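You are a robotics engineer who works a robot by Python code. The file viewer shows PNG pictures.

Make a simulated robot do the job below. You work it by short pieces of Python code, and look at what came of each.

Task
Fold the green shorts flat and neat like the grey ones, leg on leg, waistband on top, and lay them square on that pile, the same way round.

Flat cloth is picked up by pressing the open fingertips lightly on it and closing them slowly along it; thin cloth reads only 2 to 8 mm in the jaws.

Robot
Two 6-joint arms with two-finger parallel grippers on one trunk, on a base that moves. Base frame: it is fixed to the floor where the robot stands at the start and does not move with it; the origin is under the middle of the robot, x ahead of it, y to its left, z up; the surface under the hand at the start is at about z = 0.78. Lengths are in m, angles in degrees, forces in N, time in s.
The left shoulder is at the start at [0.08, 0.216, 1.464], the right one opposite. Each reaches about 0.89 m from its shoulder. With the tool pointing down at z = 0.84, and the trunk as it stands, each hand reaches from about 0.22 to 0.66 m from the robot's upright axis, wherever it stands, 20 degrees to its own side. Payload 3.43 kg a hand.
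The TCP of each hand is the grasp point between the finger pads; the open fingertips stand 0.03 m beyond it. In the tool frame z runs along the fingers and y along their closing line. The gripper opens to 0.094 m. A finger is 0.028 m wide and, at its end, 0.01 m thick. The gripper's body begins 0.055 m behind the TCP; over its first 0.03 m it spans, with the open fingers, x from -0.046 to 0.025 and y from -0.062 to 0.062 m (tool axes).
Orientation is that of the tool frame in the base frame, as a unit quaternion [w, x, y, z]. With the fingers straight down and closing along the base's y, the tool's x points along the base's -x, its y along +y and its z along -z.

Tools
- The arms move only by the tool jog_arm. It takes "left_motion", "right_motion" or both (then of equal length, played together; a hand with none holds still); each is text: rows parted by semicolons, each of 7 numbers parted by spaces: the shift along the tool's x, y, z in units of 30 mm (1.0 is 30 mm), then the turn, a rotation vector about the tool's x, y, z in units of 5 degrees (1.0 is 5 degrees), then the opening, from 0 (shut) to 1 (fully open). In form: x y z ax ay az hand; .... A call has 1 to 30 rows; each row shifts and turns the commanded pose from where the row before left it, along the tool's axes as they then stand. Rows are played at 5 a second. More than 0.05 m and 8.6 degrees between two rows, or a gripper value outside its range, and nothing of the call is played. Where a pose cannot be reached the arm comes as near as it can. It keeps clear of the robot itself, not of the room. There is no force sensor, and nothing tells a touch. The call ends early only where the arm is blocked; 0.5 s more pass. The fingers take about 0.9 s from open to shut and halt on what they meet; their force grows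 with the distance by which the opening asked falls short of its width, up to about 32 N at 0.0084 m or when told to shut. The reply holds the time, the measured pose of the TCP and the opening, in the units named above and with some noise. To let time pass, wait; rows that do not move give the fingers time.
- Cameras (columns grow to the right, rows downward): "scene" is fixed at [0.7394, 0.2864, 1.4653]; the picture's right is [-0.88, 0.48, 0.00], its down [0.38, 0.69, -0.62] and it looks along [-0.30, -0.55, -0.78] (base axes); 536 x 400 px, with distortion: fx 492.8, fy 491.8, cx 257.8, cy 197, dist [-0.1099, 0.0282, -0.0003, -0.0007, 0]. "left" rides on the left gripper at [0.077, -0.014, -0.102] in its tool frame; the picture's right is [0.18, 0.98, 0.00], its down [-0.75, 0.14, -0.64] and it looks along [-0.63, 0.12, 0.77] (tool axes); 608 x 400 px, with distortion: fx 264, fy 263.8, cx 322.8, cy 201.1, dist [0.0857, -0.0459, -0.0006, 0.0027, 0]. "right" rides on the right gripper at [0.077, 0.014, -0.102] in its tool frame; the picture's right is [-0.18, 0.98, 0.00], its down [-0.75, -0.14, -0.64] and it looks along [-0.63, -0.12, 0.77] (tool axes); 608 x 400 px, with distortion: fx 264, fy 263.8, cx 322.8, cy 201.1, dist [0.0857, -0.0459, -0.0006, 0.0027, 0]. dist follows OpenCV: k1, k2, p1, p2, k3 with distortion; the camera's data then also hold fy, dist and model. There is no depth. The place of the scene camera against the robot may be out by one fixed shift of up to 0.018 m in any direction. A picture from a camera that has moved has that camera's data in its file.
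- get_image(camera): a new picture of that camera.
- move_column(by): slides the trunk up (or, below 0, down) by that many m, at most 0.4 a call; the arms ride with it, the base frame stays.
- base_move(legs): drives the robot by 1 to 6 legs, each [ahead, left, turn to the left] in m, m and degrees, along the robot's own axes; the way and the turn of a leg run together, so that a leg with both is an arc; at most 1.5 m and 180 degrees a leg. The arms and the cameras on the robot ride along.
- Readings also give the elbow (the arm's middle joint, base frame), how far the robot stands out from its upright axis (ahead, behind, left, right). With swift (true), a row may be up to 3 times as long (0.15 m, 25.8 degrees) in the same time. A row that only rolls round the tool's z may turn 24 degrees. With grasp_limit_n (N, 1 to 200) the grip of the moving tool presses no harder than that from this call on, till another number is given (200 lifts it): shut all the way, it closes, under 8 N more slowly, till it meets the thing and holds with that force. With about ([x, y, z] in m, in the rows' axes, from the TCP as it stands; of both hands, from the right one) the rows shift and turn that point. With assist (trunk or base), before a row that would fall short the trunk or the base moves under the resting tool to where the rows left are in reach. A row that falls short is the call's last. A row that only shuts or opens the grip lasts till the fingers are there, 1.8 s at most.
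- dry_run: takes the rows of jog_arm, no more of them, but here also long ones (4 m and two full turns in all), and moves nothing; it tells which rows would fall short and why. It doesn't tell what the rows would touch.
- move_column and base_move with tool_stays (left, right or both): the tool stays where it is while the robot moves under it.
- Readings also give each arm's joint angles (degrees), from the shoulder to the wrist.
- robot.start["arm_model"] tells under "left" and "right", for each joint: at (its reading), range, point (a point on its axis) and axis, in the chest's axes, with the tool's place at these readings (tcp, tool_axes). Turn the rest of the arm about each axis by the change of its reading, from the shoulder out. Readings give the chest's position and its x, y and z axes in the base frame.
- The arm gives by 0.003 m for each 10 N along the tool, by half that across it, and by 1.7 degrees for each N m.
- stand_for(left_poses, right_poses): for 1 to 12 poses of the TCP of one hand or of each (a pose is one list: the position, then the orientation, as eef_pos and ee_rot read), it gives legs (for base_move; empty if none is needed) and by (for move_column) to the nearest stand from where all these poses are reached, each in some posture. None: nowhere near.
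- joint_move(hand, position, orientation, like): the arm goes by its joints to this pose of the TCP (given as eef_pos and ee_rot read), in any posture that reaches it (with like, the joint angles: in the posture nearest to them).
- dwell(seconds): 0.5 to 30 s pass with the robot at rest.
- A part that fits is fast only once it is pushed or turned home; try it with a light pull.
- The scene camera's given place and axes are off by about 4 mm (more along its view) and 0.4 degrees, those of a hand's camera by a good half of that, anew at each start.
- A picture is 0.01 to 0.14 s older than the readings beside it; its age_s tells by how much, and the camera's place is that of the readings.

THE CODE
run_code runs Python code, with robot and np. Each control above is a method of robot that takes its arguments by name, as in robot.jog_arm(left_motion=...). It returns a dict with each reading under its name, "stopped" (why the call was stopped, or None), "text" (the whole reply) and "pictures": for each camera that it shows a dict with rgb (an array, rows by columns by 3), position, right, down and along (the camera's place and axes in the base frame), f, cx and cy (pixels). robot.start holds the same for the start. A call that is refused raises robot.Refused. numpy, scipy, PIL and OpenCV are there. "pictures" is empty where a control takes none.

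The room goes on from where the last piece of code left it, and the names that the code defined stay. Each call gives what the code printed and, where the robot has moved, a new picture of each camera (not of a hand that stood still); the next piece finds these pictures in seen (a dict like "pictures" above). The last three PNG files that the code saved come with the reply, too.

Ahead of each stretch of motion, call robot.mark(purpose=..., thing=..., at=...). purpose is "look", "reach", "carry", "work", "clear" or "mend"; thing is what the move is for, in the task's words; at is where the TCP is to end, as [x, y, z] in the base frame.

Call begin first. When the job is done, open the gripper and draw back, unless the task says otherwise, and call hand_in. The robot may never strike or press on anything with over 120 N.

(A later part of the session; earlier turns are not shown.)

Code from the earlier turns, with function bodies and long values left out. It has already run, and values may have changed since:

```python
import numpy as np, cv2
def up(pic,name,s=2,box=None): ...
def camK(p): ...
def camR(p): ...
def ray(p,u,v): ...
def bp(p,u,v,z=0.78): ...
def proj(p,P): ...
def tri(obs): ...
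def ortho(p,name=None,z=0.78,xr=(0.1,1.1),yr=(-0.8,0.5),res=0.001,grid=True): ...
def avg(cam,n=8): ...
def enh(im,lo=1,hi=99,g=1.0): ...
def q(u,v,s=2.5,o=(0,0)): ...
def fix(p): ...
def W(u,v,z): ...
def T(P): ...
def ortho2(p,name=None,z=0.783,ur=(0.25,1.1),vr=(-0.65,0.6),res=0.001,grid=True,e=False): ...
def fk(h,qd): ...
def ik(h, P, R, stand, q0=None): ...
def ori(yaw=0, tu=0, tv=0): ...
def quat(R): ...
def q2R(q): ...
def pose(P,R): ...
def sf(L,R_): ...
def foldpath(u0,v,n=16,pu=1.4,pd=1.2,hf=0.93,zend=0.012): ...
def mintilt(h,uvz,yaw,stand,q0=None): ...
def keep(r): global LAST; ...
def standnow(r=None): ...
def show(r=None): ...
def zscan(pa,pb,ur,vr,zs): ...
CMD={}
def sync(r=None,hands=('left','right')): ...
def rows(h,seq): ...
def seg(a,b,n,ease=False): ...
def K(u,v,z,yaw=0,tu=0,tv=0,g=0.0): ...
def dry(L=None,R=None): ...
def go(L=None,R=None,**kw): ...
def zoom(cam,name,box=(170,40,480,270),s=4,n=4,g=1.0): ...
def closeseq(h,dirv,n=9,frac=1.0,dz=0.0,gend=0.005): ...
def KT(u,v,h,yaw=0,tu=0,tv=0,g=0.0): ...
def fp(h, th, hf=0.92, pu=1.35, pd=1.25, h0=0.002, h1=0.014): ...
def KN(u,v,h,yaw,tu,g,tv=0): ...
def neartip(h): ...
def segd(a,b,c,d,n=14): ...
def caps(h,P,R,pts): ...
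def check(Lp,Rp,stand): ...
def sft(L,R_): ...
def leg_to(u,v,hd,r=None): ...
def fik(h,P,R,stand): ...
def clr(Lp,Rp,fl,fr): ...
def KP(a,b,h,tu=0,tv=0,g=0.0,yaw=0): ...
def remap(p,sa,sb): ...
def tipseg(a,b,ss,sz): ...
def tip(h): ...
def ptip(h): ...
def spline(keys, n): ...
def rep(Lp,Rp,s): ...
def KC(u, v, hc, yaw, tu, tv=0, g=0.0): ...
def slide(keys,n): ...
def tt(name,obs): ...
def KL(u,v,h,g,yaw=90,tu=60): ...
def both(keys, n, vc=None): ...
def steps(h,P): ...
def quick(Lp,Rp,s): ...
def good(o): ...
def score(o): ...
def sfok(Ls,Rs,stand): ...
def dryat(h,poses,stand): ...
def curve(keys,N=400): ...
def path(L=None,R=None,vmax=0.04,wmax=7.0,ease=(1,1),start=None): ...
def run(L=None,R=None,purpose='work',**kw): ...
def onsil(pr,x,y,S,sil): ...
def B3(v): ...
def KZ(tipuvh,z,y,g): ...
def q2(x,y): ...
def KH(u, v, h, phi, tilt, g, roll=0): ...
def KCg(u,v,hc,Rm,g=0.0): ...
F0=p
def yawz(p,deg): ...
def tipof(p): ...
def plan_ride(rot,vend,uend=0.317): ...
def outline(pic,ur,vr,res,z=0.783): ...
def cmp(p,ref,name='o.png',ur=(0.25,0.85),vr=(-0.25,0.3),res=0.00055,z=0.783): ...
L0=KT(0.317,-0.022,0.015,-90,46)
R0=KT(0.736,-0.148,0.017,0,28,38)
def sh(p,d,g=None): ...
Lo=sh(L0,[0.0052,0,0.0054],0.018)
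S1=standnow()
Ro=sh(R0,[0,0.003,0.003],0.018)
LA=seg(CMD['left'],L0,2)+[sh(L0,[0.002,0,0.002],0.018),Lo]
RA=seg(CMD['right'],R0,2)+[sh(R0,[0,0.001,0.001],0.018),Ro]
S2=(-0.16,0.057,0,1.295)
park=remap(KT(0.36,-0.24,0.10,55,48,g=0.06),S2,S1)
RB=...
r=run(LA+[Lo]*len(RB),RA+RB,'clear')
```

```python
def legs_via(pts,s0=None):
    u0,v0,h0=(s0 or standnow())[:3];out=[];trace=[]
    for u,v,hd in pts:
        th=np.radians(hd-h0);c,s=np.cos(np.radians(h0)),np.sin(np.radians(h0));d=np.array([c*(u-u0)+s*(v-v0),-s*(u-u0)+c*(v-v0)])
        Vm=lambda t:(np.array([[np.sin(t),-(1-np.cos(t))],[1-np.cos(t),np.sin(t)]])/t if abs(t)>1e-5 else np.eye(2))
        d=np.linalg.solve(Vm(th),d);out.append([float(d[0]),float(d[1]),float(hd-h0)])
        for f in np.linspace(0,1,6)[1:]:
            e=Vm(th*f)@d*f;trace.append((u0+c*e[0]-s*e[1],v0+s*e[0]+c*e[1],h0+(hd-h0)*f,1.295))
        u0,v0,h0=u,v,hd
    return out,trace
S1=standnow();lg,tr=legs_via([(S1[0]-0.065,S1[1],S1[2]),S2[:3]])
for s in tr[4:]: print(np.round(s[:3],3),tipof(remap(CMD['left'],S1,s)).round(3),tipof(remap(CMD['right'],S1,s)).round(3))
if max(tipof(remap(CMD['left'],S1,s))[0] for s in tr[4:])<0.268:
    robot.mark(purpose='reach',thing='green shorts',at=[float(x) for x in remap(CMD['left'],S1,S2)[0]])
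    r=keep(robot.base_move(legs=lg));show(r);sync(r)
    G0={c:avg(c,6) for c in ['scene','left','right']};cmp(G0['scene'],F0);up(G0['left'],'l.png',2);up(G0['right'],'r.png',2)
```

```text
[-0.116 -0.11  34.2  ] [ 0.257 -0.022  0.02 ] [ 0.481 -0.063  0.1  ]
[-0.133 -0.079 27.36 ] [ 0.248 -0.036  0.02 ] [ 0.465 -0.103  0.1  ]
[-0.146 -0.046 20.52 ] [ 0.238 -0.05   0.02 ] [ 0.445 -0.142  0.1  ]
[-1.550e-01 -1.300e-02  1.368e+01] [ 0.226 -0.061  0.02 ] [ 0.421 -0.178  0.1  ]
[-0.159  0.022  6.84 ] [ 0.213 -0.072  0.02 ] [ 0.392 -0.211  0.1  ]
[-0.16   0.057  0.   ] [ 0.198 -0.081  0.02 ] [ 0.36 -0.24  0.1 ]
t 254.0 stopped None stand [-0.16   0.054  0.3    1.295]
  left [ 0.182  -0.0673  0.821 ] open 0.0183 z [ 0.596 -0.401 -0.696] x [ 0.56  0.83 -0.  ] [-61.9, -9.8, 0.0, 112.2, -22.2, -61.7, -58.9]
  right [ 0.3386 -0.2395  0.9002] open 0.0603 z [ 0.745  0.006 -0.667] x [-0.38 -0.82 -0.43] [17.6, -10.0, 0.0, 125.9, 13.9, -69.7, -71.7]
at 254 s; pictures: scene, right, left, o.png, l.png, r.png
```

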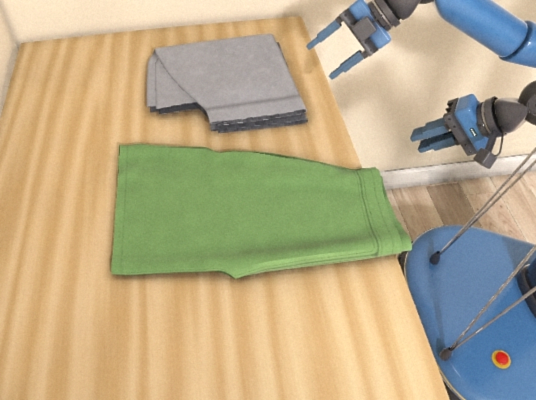

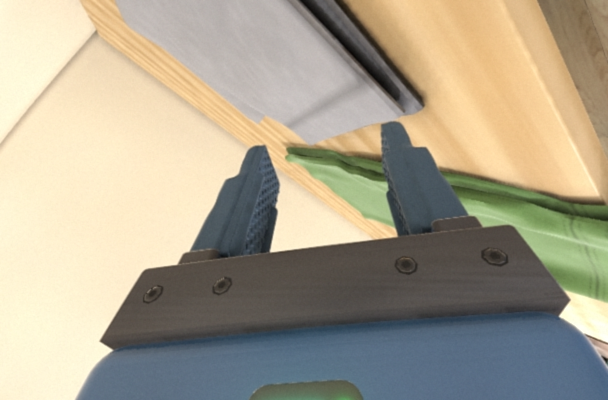

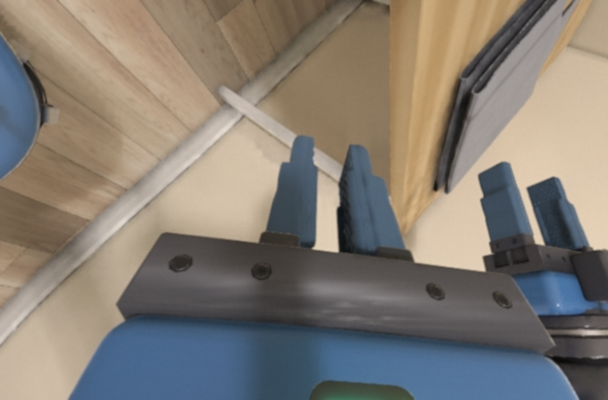

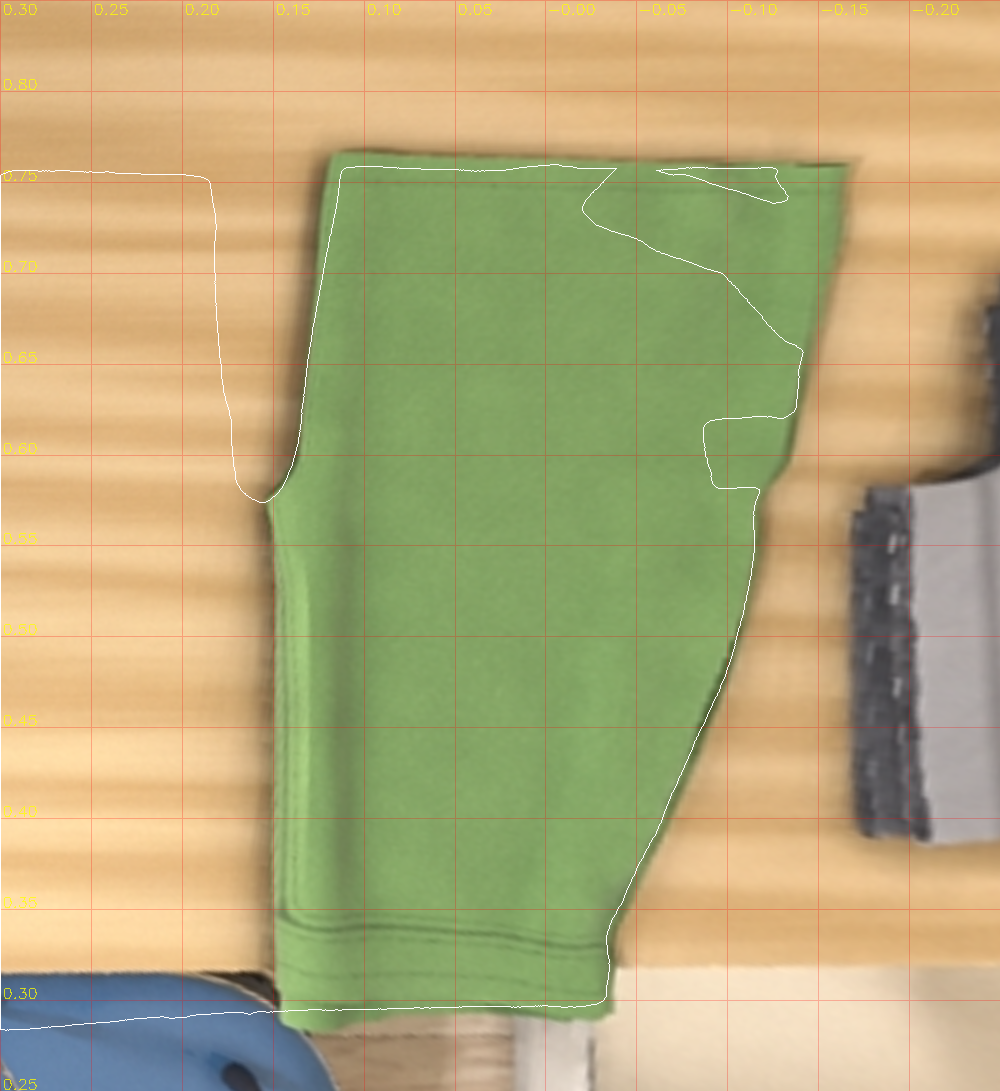

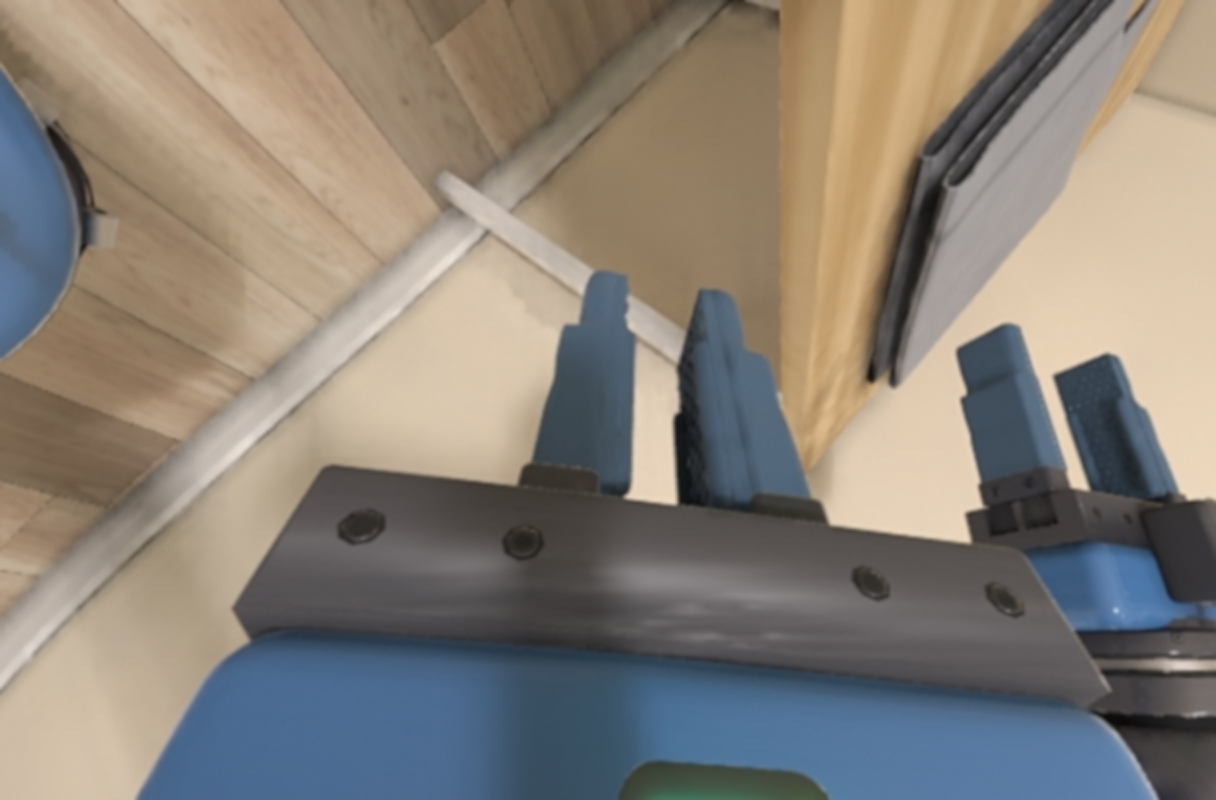

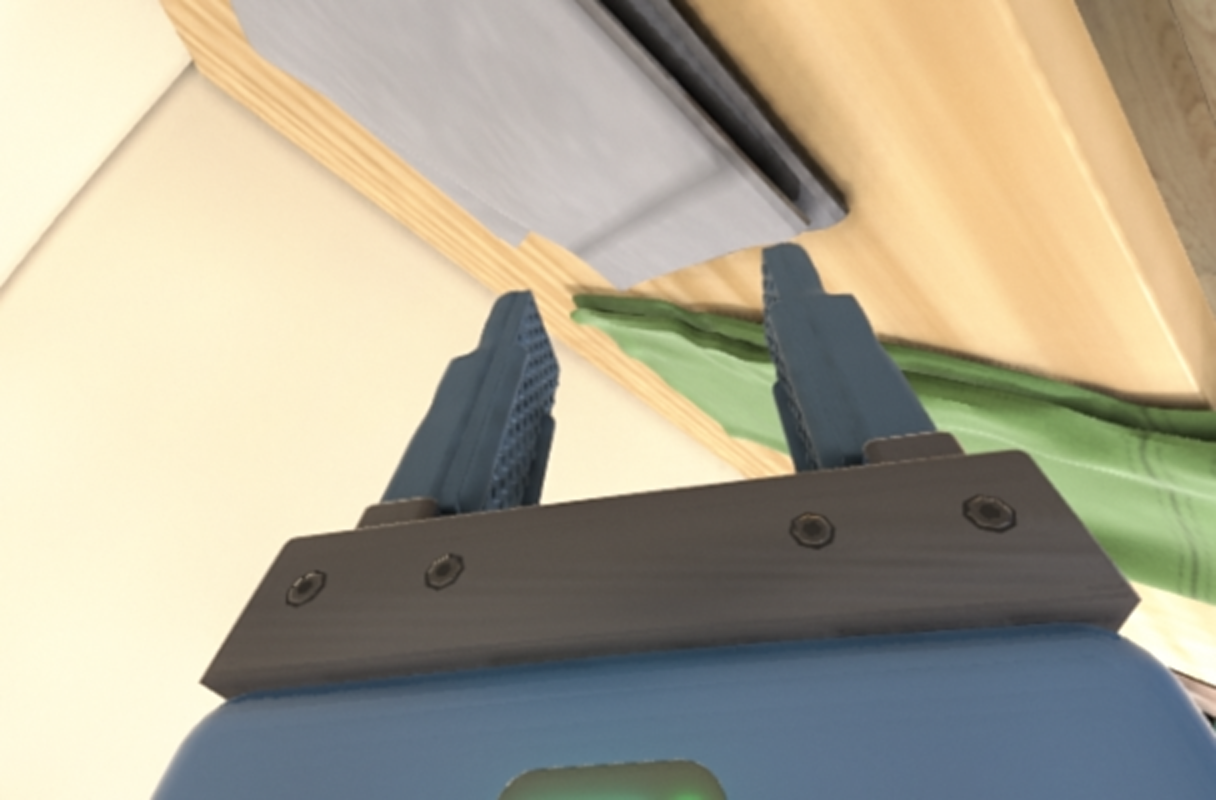

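```python
Lk=[KT(0.225,0.03,0.018,-102,53,g=0.045),KT(0.24,0.11,0.012,-92,59,g=0.065),KT(0.252,0.128,0.006,-90,60,g=0.07)]
Rk=[KT(0.295,-0.185,0.08,70,53,g=0.065),KT(0.25,-0.085,0.035,85,58,g=0.07),KT(0.252,-0.014,0.006,90,60,g=0.07)]
LA,RA=path(Lk,Rk,vmax=0.04,wmax=8)
r=run(LA,RA,'reach')
if r:
    G1={c:avg(c,8) for c in ['scene','left','right']};up(G1['scene'],'s.png',5,(320,120,536,320));up(G1['left'],'l.png',4,(170,0,470,240));up(G1['right'],'r.png',4,(170,0,470,240))
```

```text
left hand would fall short: row 2, 3, 4 (row 2: the arm would meet the robot's body; short by 0.014 m and 4.0 degrees; another posture of the arm reaches the last pose; with assist the robot looks for a place from which the rows are in reach)
at 254 s; pictures: scene
```

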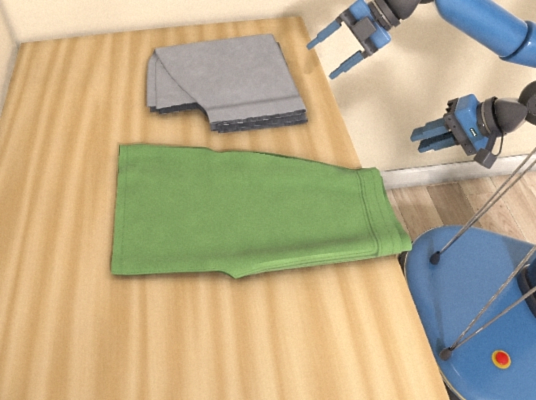

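```python
Lk=[KT(0.245,-0.02,0.02,-116,46,-10,g=0.04),KT(0.252,0.075,0.014,-100,54,-6,g=0.06),KT(0.256,0.128,0.006,-90,60,g=0.07)]
Lk=[yawz(KT(0.24,-0.03,0.02,-90,47,g=0.04),-28),yawz(KT(0.25,0.07,0.014,-90,54,g=0.06),-14),KT(0.255,0.128,0.006,-90,60,g=0.07)]
Rk=[KT(0.305,-0.20,0.085,68,52,g=0.065),KT(0.258,-0.10,0.04,84,58,g=0.07),KT(0.255,-0.014,0.006,90,60,g=0.07)]
LA,RA=path(Lk,Rk,vmax=0.04,wmax=8)
r=run(LA,RA,'reach')
if r:
    G1={c:avg(c,8) for c in ['scene','left','right']};up(G1['scene'],'s.png',5,(320,120,536,320));up(G1['left'],'l.png',4,(170,0,470,240));up(G1['right'],'r.png',4,(170,0,470,240))
```

```text
t 257.5 stopped None stand [-0.16   0.054  0.3    1.295]
  left [0.2287 0.1293 0.8   ] open 0.0696 z [ 0.867  0.001 -0.498] x [-0.  1. -0.] [-48.1, -25.3, 0.0, 112.9, -53.7, -52.9, -21.8]
  right [ 0.2285 -0.0129  0.8012] open 0.0702 z [ 0.864  0.001 -0.504] x [ 0. -1.  0.] [-48.0, -25.5, 0.0, 113.5, -53.2, -53.7, -22.1]
  err left [-0.0004  0.0013 -0.001 ]
  err right [-0.0005  0.0011  0.0002]
at 258 s; pictures: scene, right, left, s.png, l.png, r.png
```

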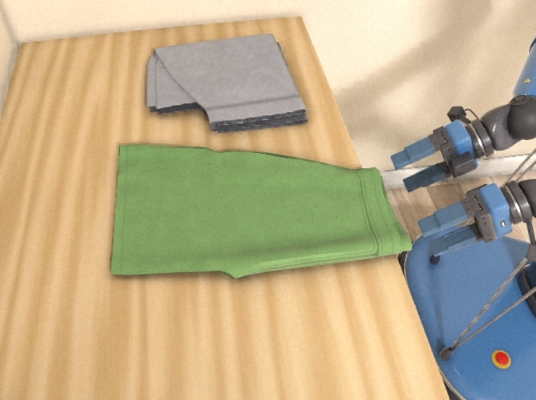

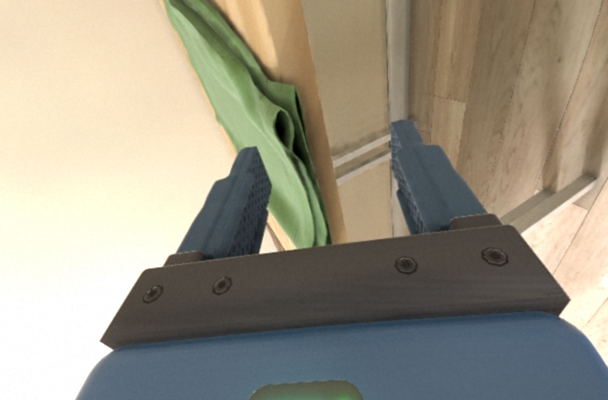

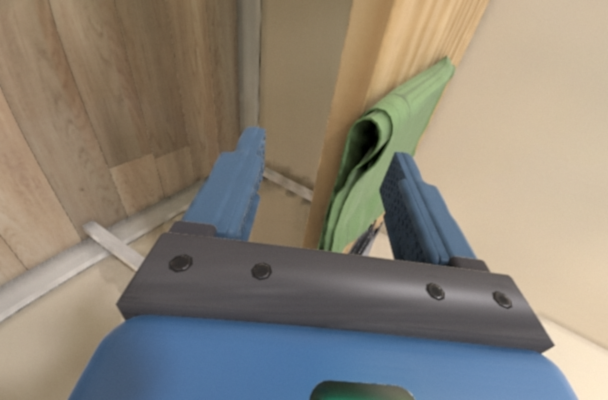

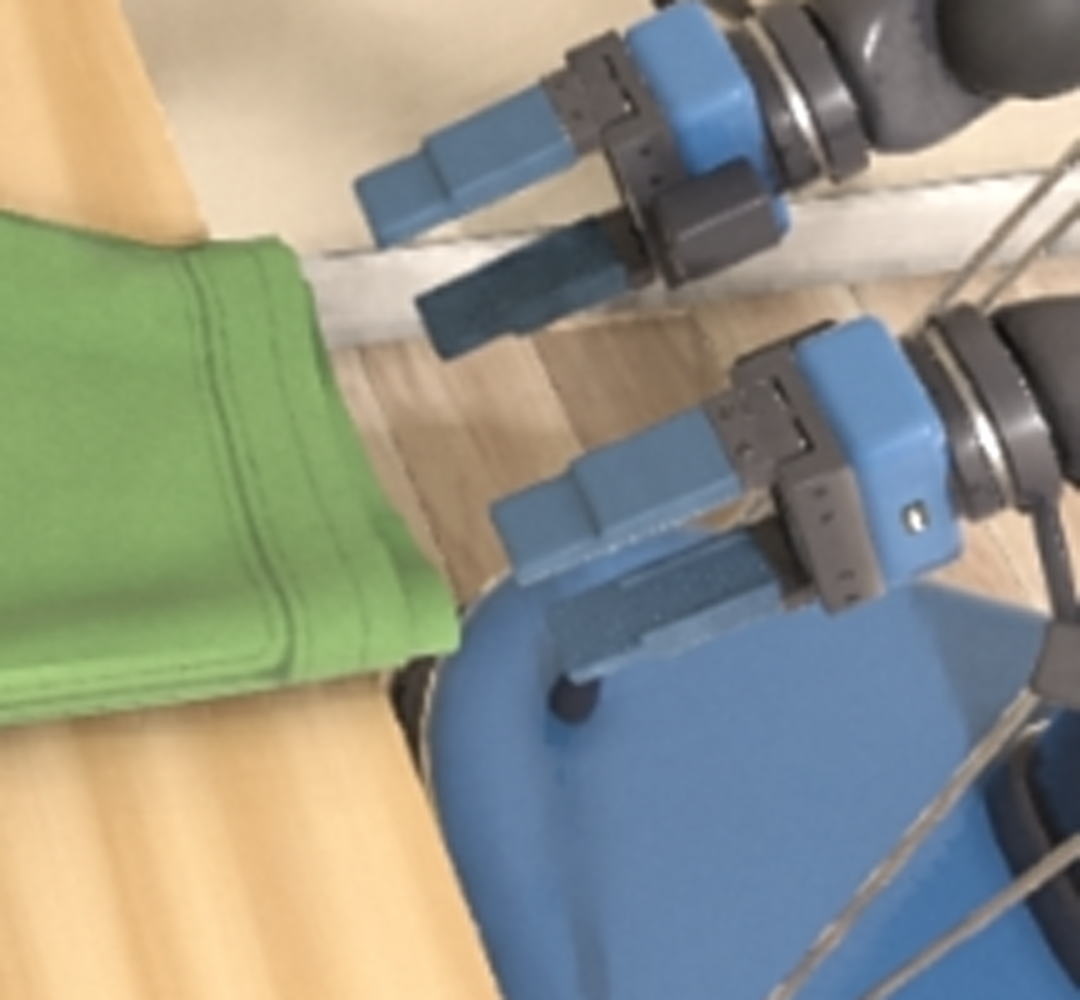

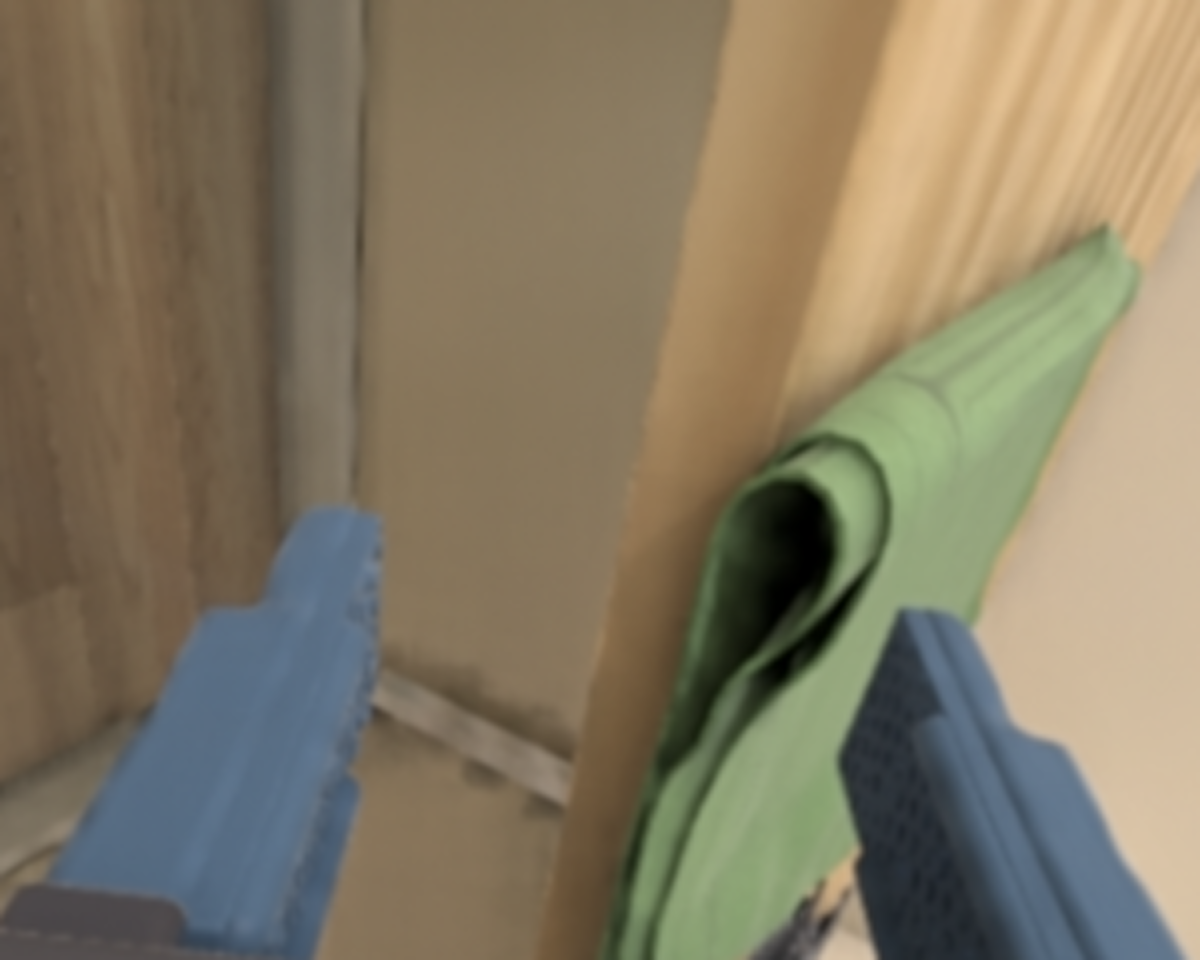

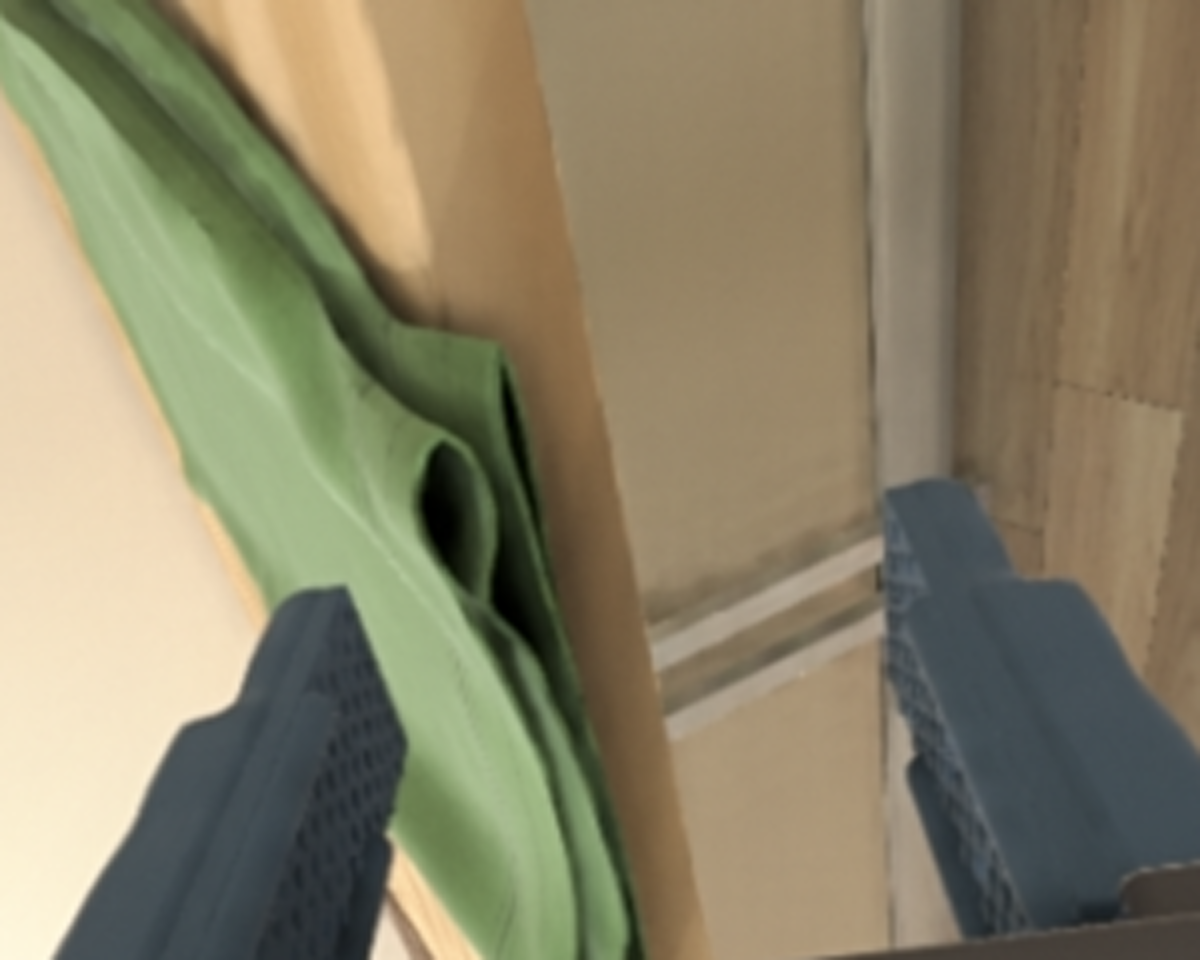

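```python
S=fix(G1['scene']);Lc,Rc=G1['left'],G1['right']
def ql(x,y): return q(x,y,4,(170,0))
def qs(x,y): return q(x,y,5,(320,120))
for x,y in [(370,0),(400,150),(432,270)]: print('edge R',T(bp(Rc,*ql(x,y),0.7795)).round(4))
for x,y in [(895,0),(840,170),(785,390)]: print('edge L',T(bp(Lc,*ql(x,y),0.7795)).round(4))
print('edge S',T(bp(S,*qs(205,235),0.7795)).round(4),T(bp(S,*qs(385,680),0.7795)).round(4))
tt('top corner',[(S,*qs(280,238)),(Rc,*ql(440,436))])
tt('inner ply',[(S,*qs(458,645)),(Lc,*ql(790,478))])
tt('outer ply',[(S,*qs(410,660)),(Lc,*ql(825,437))])
for h in (0.002,-0.002,-0.005): print('bottom corner',h,T(bp(Rc,*ql(500,343),0.78+h)).round(4),'| bottom at centre end',T(bp(Lc,*ql(712,540),0.78+h)).round(4))
```

```text
edge R [ 0.3049 -0.0846  0.7795]
edge R [ 0.309  -0.0676  0.7795]
edge R [ 0.3092 -0.0518  0.7795]
edge L [0.3163 0.2019 0.7795]
edge L [0.3138 0.1817 0.7795]
edge L [0.3186 0.1483 0.7795]
edge S [ 0.3179 -0.0442  0.7795] [0.3135 0.1509 0.7795]
top corner [ 0.2954 -0.0317  0.0094] [0.0012 0.0012]
inner ply [0.2905 0.147  0.0122] [0.0019 0.0019]
outer ply [0.3072 0.149  0.011 ] [0.0021 0.0021]
bottom corner 0.002 [ 0.2819 -0.0464  0.782 ] | bottom at centre end [0.2948 0.1288 0.782 ]
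bottom corner -0.002 [ 0.2921 -0.0435  0.778 ] | bottom at centre end [0.3065 0.1233 0.778 ]
bottom corner -0.005 [ 0.2998 -0.0412  0.775 ] | bottom at centre end [0.3152 0.1192 0.775 ]
at 258 s; pictures: none, as the robot has not moved
```

```python
def scoop(yaw,v,ue):
    ks=[KL(0.285,v,-0.024,0.056,yaw,68),KL(ue-0.002,v,-0.016,0.05,yaw,72)]
    return ks,[KL(ue,v,-0.007,0.05,yaw,72),KL(ue,v,0.003,0.05,yaw,72),KL(ue,v,0.0115,0.05,yaw,72),KL(ue+0.004,v,0.012,0.05,yaw,72),KL(0.320,v,0.012,0.05,yaw,72),KL(0.327,v,0.012,0.05,yaw,72)]
kl,tl=scoop(-90,0.133,0.3105);kr,tr=scoop(90,-0.014,0.3075)
LA,RA=path(kl,kr,vmax=0.02,wmax=6,ease=(1,0))
r=run(LA+tl,RA+tr,'reach')
if r:
    G2={c:avg(c,6) for c in ['scene','left','right']};up(G2['scene'],'s.png',5,(320,120,536,320));up(G2['left'],'l.png',4,(170,40,470,280));up(G2['right'],'r.png',4,(170,40,470,280))
```

```text
t 260.0 stopped None stand [-0.16   0.054  0.3    1.295]
  left [0.3056 0.1344 0.8247] open 0.0498 z [ 0.951  0.002 -0.31 ] x [-0.  1. -0.] [-36.5, -18.4, 0.0, 105.8, -63.9, -38.6, -19.3]
  right [ 0.3064 -0.0133  0.8248] open 0.0504 z [ 0.95   0.002 -0.313] x [ 0. -1.  0.] [-37.1, -18.2, 0.0, 105.8, -64.1, -40.0, -19.0]
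  err left [-0.0005  0.0014 -0.0003]
  err right [ 0.0002  0.0007 -0.0002]
at 260 s; pictures: scene, right, left, s.png, l.png, r.png
```

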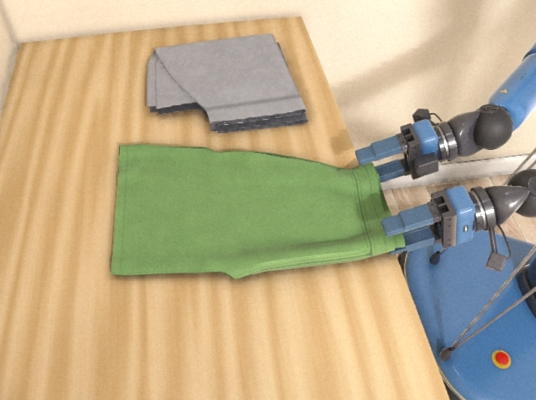

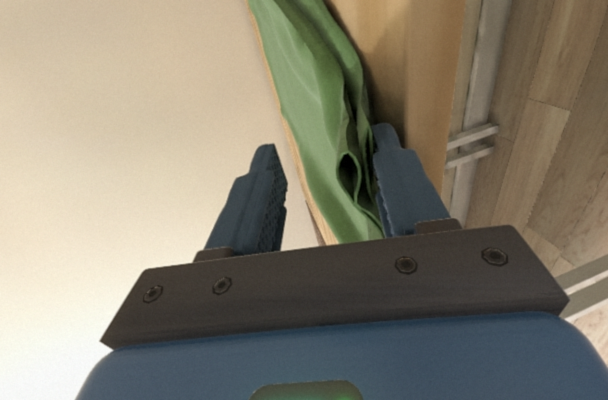

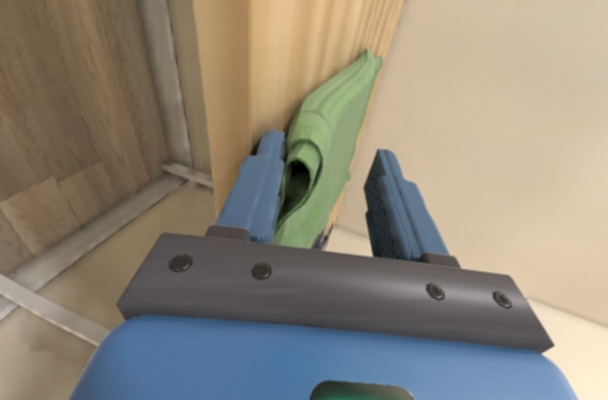

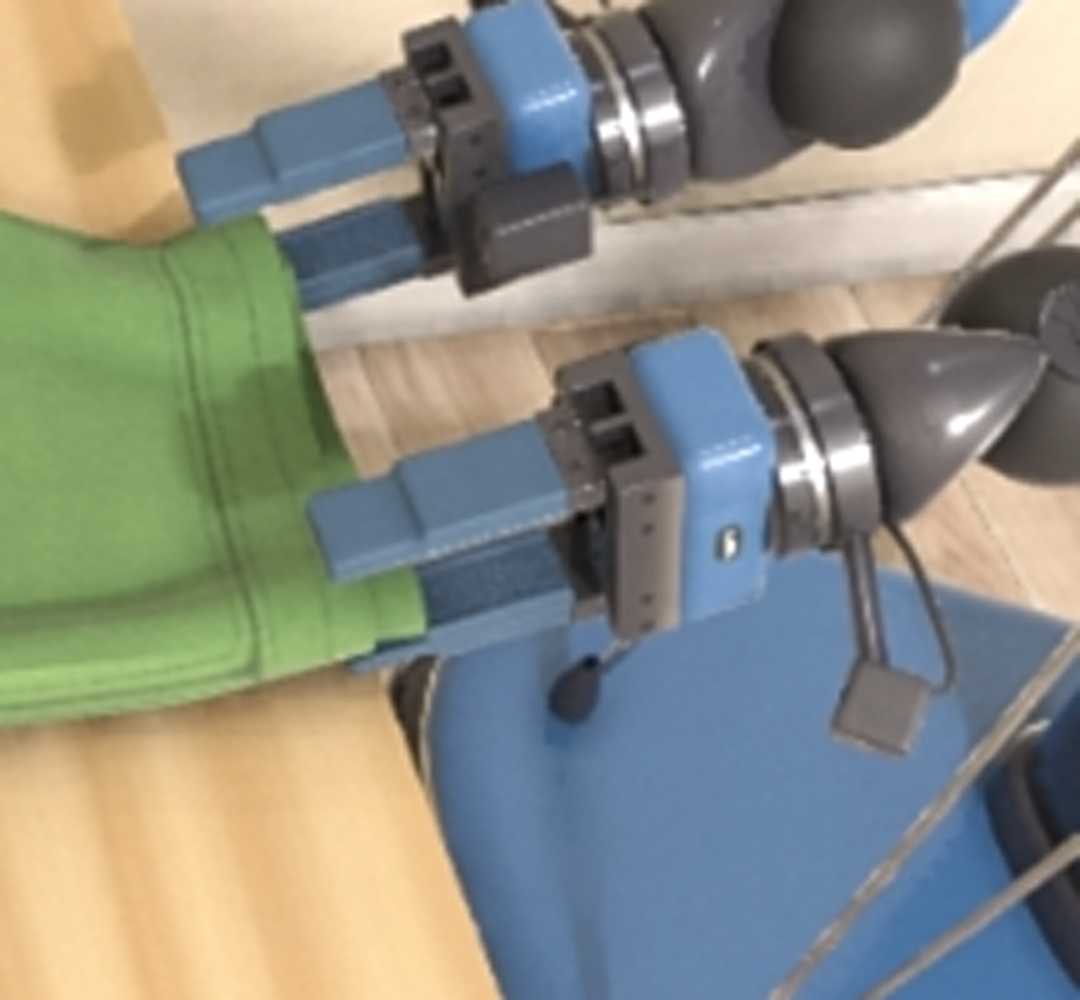

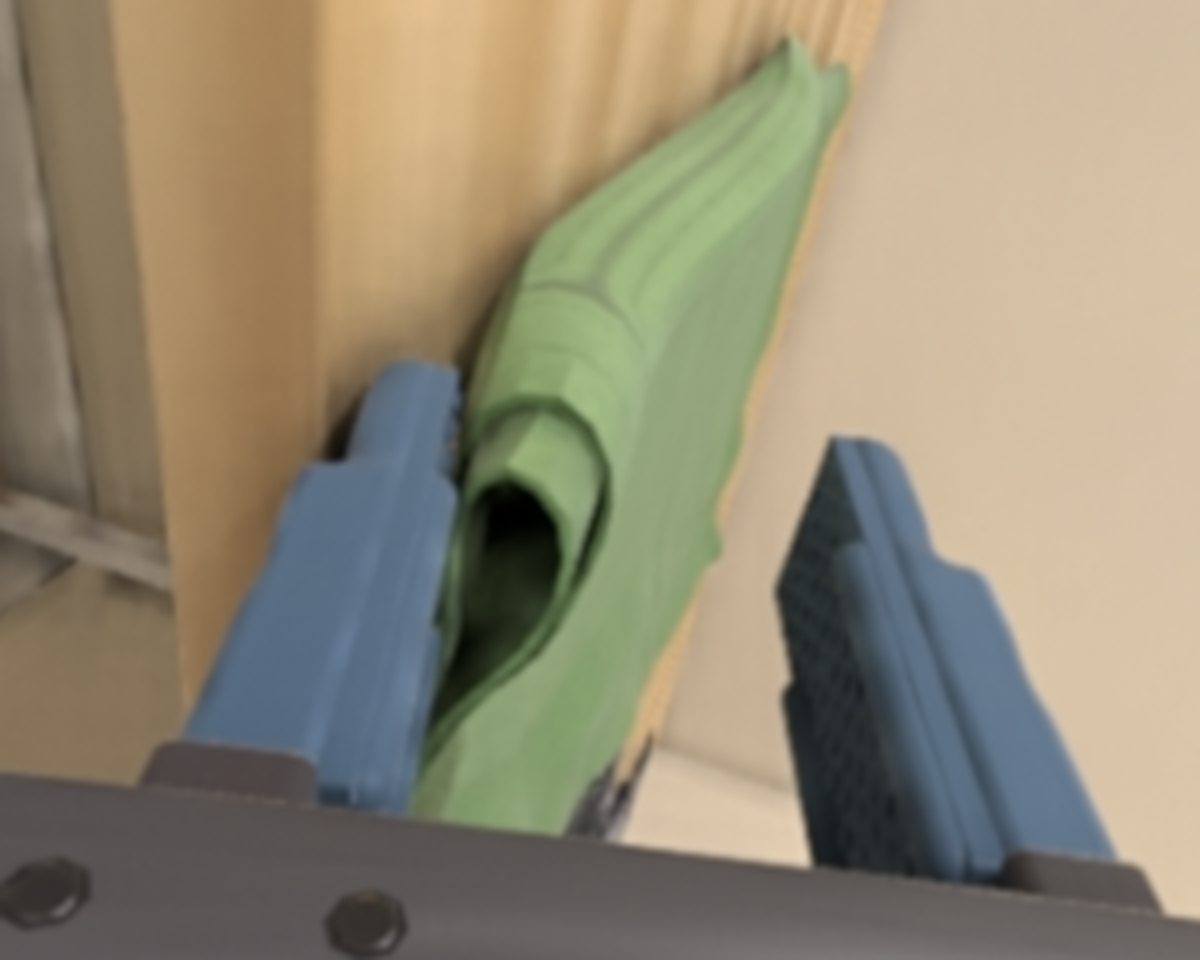

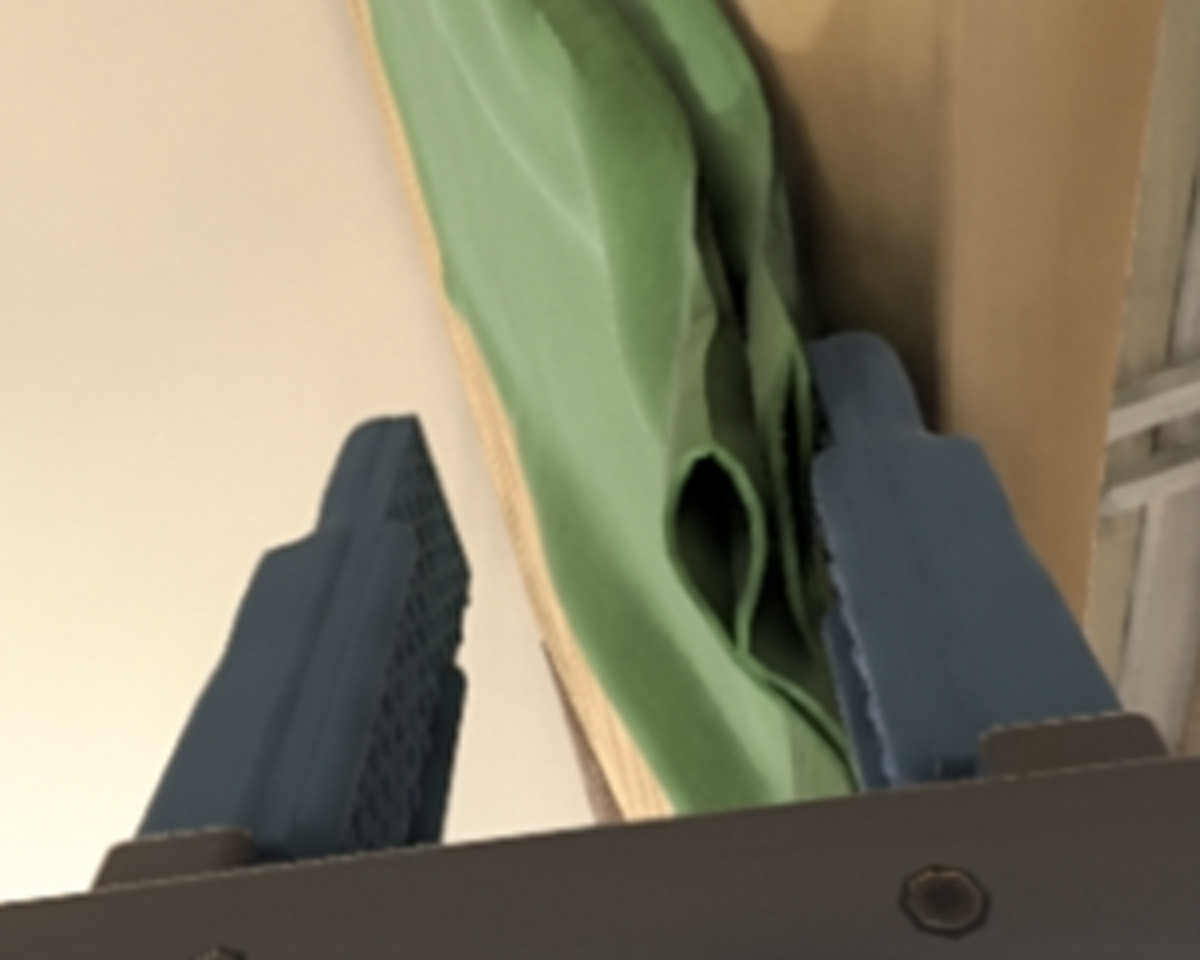

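```python
def closing(h,gs,shs):
    P,Rm,g=CMD[h];y=Rm[:,1]*np.sign(Rm[2,1]);return [(P-y*s+Rm[:,2]*0.003*min(1,i/3),Rm,gi) for i,(gi,s) in enumerate(zip(gs,shs))]
gs=[0.04,0.03,0.02,0.012,0.0,0.0];shs=[0,0,0.003,0.007,0.011,0.012]
r=run(closing('left',gs,shs),closing('right',gs,shs),'reach')
if r:
    G3={c:avg(c,6) for c in ['scene','left','right']};up(G3['scene'],'s.png',5,(320,120,536,320));up(G3['left'],'l.png',4,(170,40,470,280));up(G3['right'],'r.png',4,(170,40,470,280))
    print(tip('left').round(4),tip('right').round(4))
```

```text
t 262.2 stopped None stand [-0.16   0.054  0.3    1.295]
  left [0.3051 0.134  0.8116] open 0.0069 z [ 0.951  0.003 -0.31 ] x [-0.  1. -0.] [-36.7, -18.1, 0.0, 103.2, -66.6, -37.9, -15.8]
  right [ 0.3054 -0.0126  0.8126] open 0.0063 z [ 0.95   0.002 -0.313] x [ 0. -1.  0.] [-37.3, -17.9, 0.0, 103.4, -66.5, -39.3, -15.8]
  err left [-0.0003  0.001  -0.0011]
  err right [ 0.0001  0.0014 -0.0001]
[0.3339 0.133  0.0234] [ 0.3339 -0.014   0.0234]
at 262 s; pictures: scene, right, left, s.png, l.png, r.png
```

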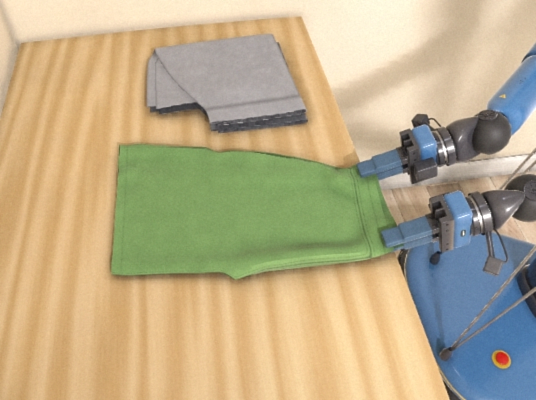

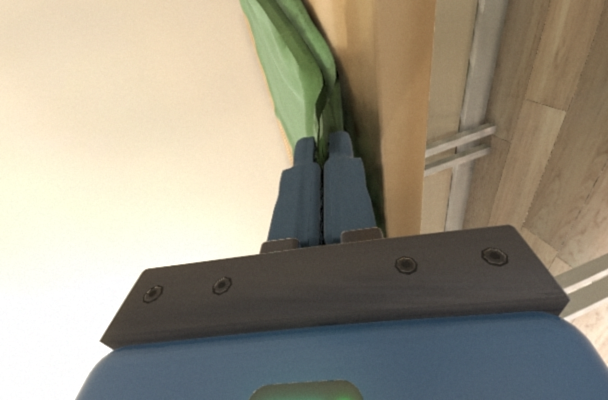

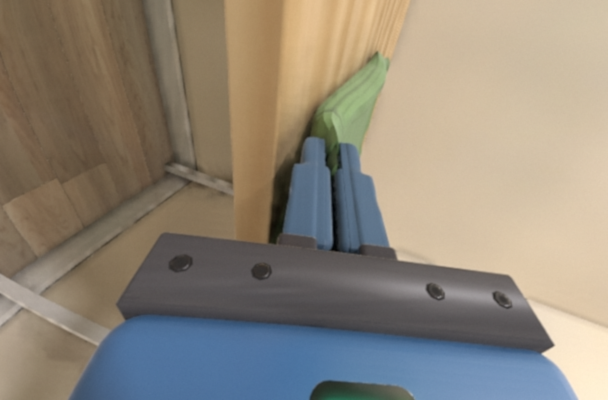

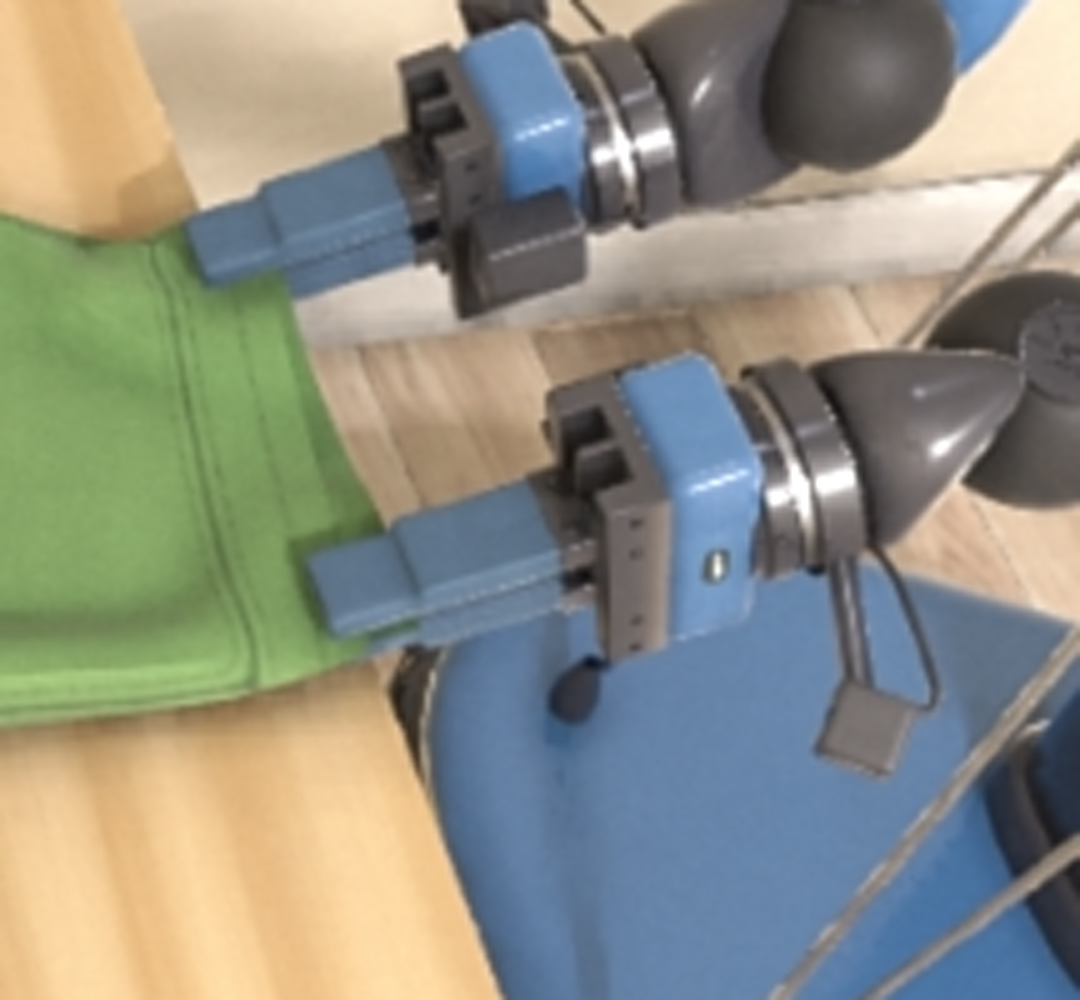

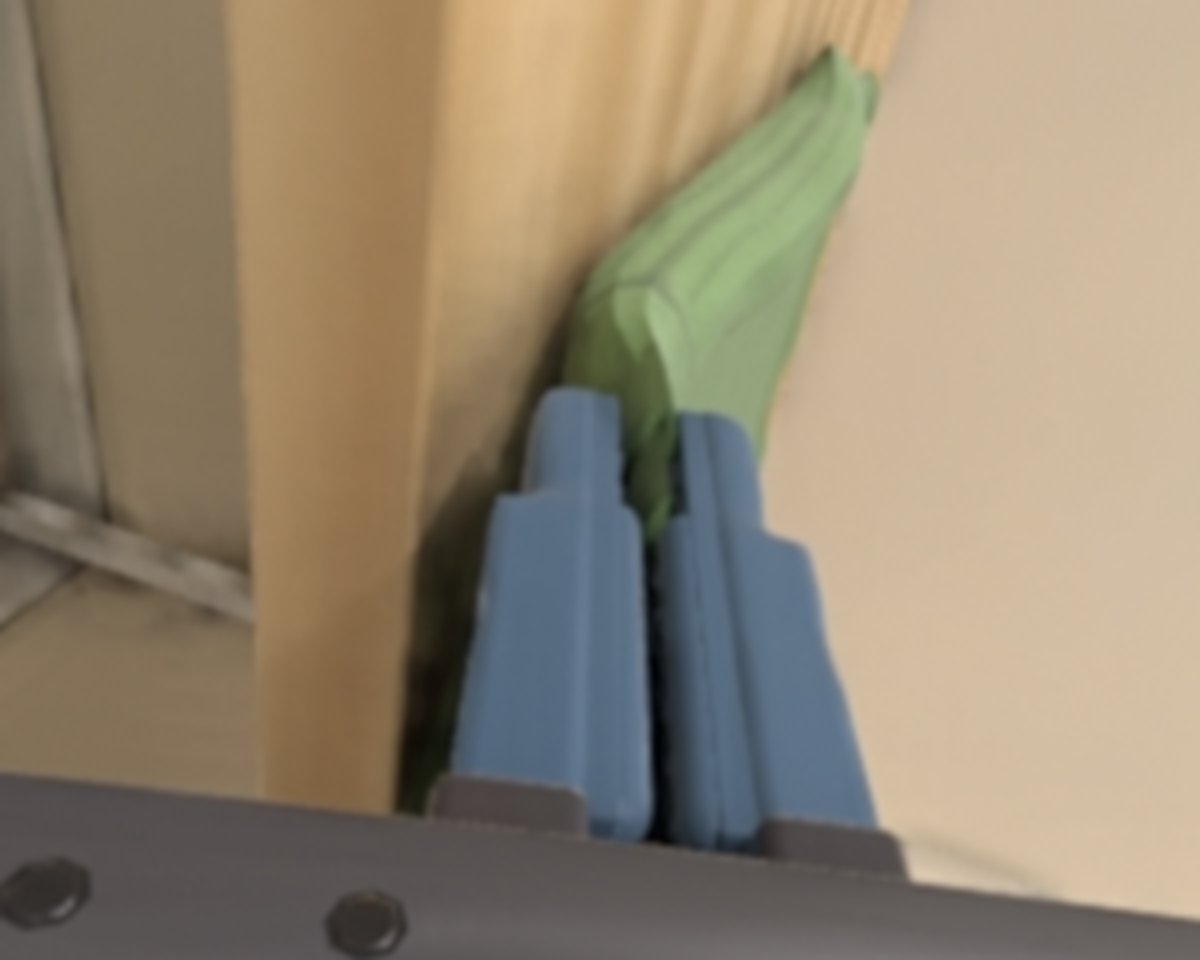

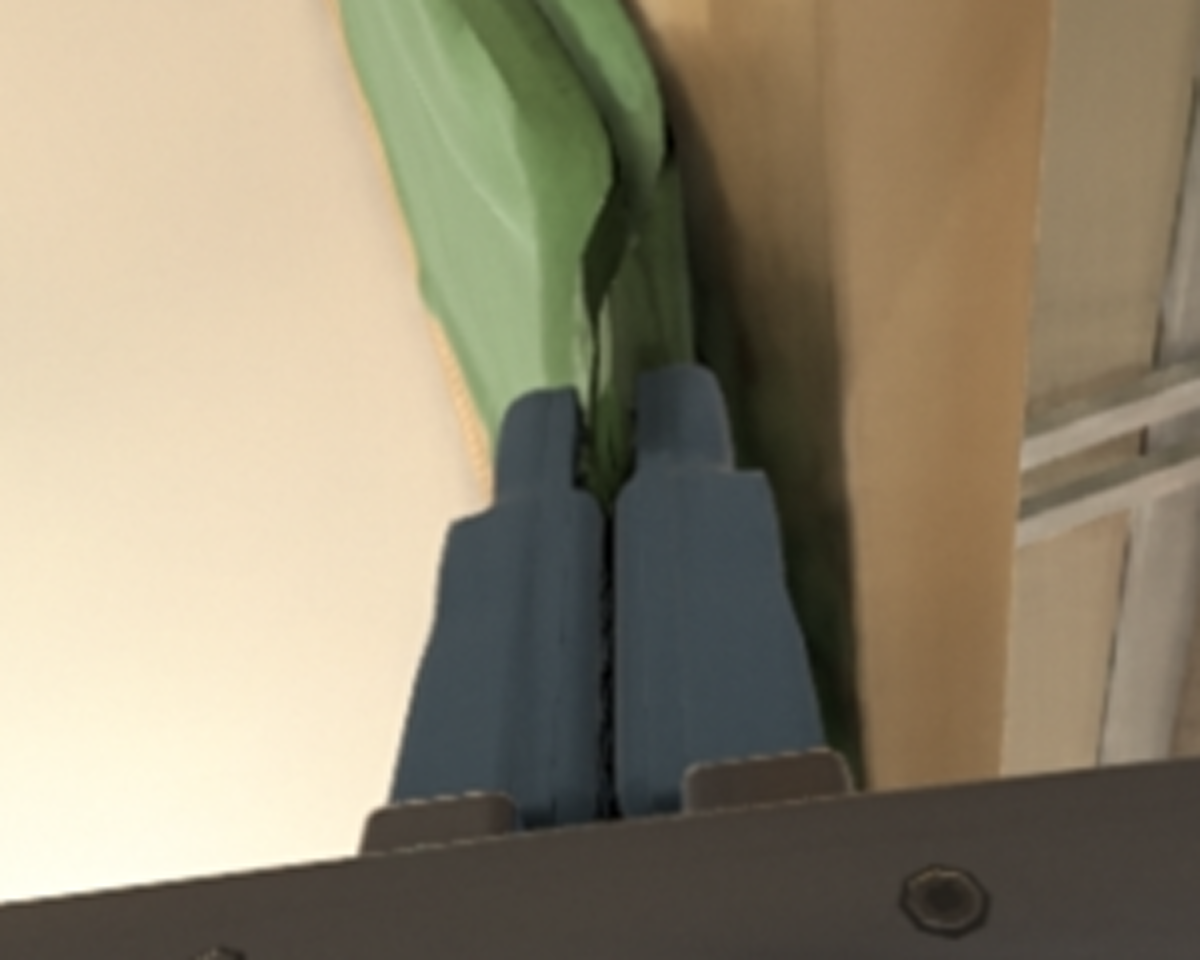

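```python
def pair(ks,vl=0.133,vr=-0.014):
    return [KT(u,vl,h,-90,tu) for u,h,tu in ks],[KT(u,vr,h,90,tu) for u,h,tu in ks]
a,b=pair([(0.282,0.022,70)]);LA,RA=path(a,b,vmax=0.02)
st_={'left':LA[-1],'right':RA[-1]}
a,b=pair([(0.335,0.072,52),(0.415,0.15,36),(0.495,0.225,27),(0.545,0.232,25),(0.60,0.172,22)]);LB,RB=path(a,b,vmax=0.03,start=st_)
print(len(LA),len(LB))
r=run(LA+LB,RA+RB,'work')
if r:
    G4={c:avg(c,4) for c in ['scene','left','right']};up(G4['scene'],'s.png',2);up(G4['left'],'l.png',1.6);up(G4['right'],'r.png',1.6)
```

```text
5 17
t 267.2 stopped None stand [-0.16   0.054  0.3    1.295]
  left [0.5881 0.1351 0.9786] open 0.0066 z [ 0.375 -0.001 -0.927] x [-0.  1. -0.] [-13.5, 49.0, 0.0, 62.7, -4.8, -90.1, -77.7]
  right [ 0.5888 -0.0123  0.9794] open 0.0054 z [ 0.378 -0.001 -0.926] x [-0. -1.  0.] [-13.5, 48.9, 0.0, 63.1, -5.3, -90.4, -77.1]
  err left [-0.0007  0.0021 -0.0012]
  err right [ 0.      0.0017 -0.0004]
at 267 s; pictures: scene, right, left, s.png, l.png, r.png
```

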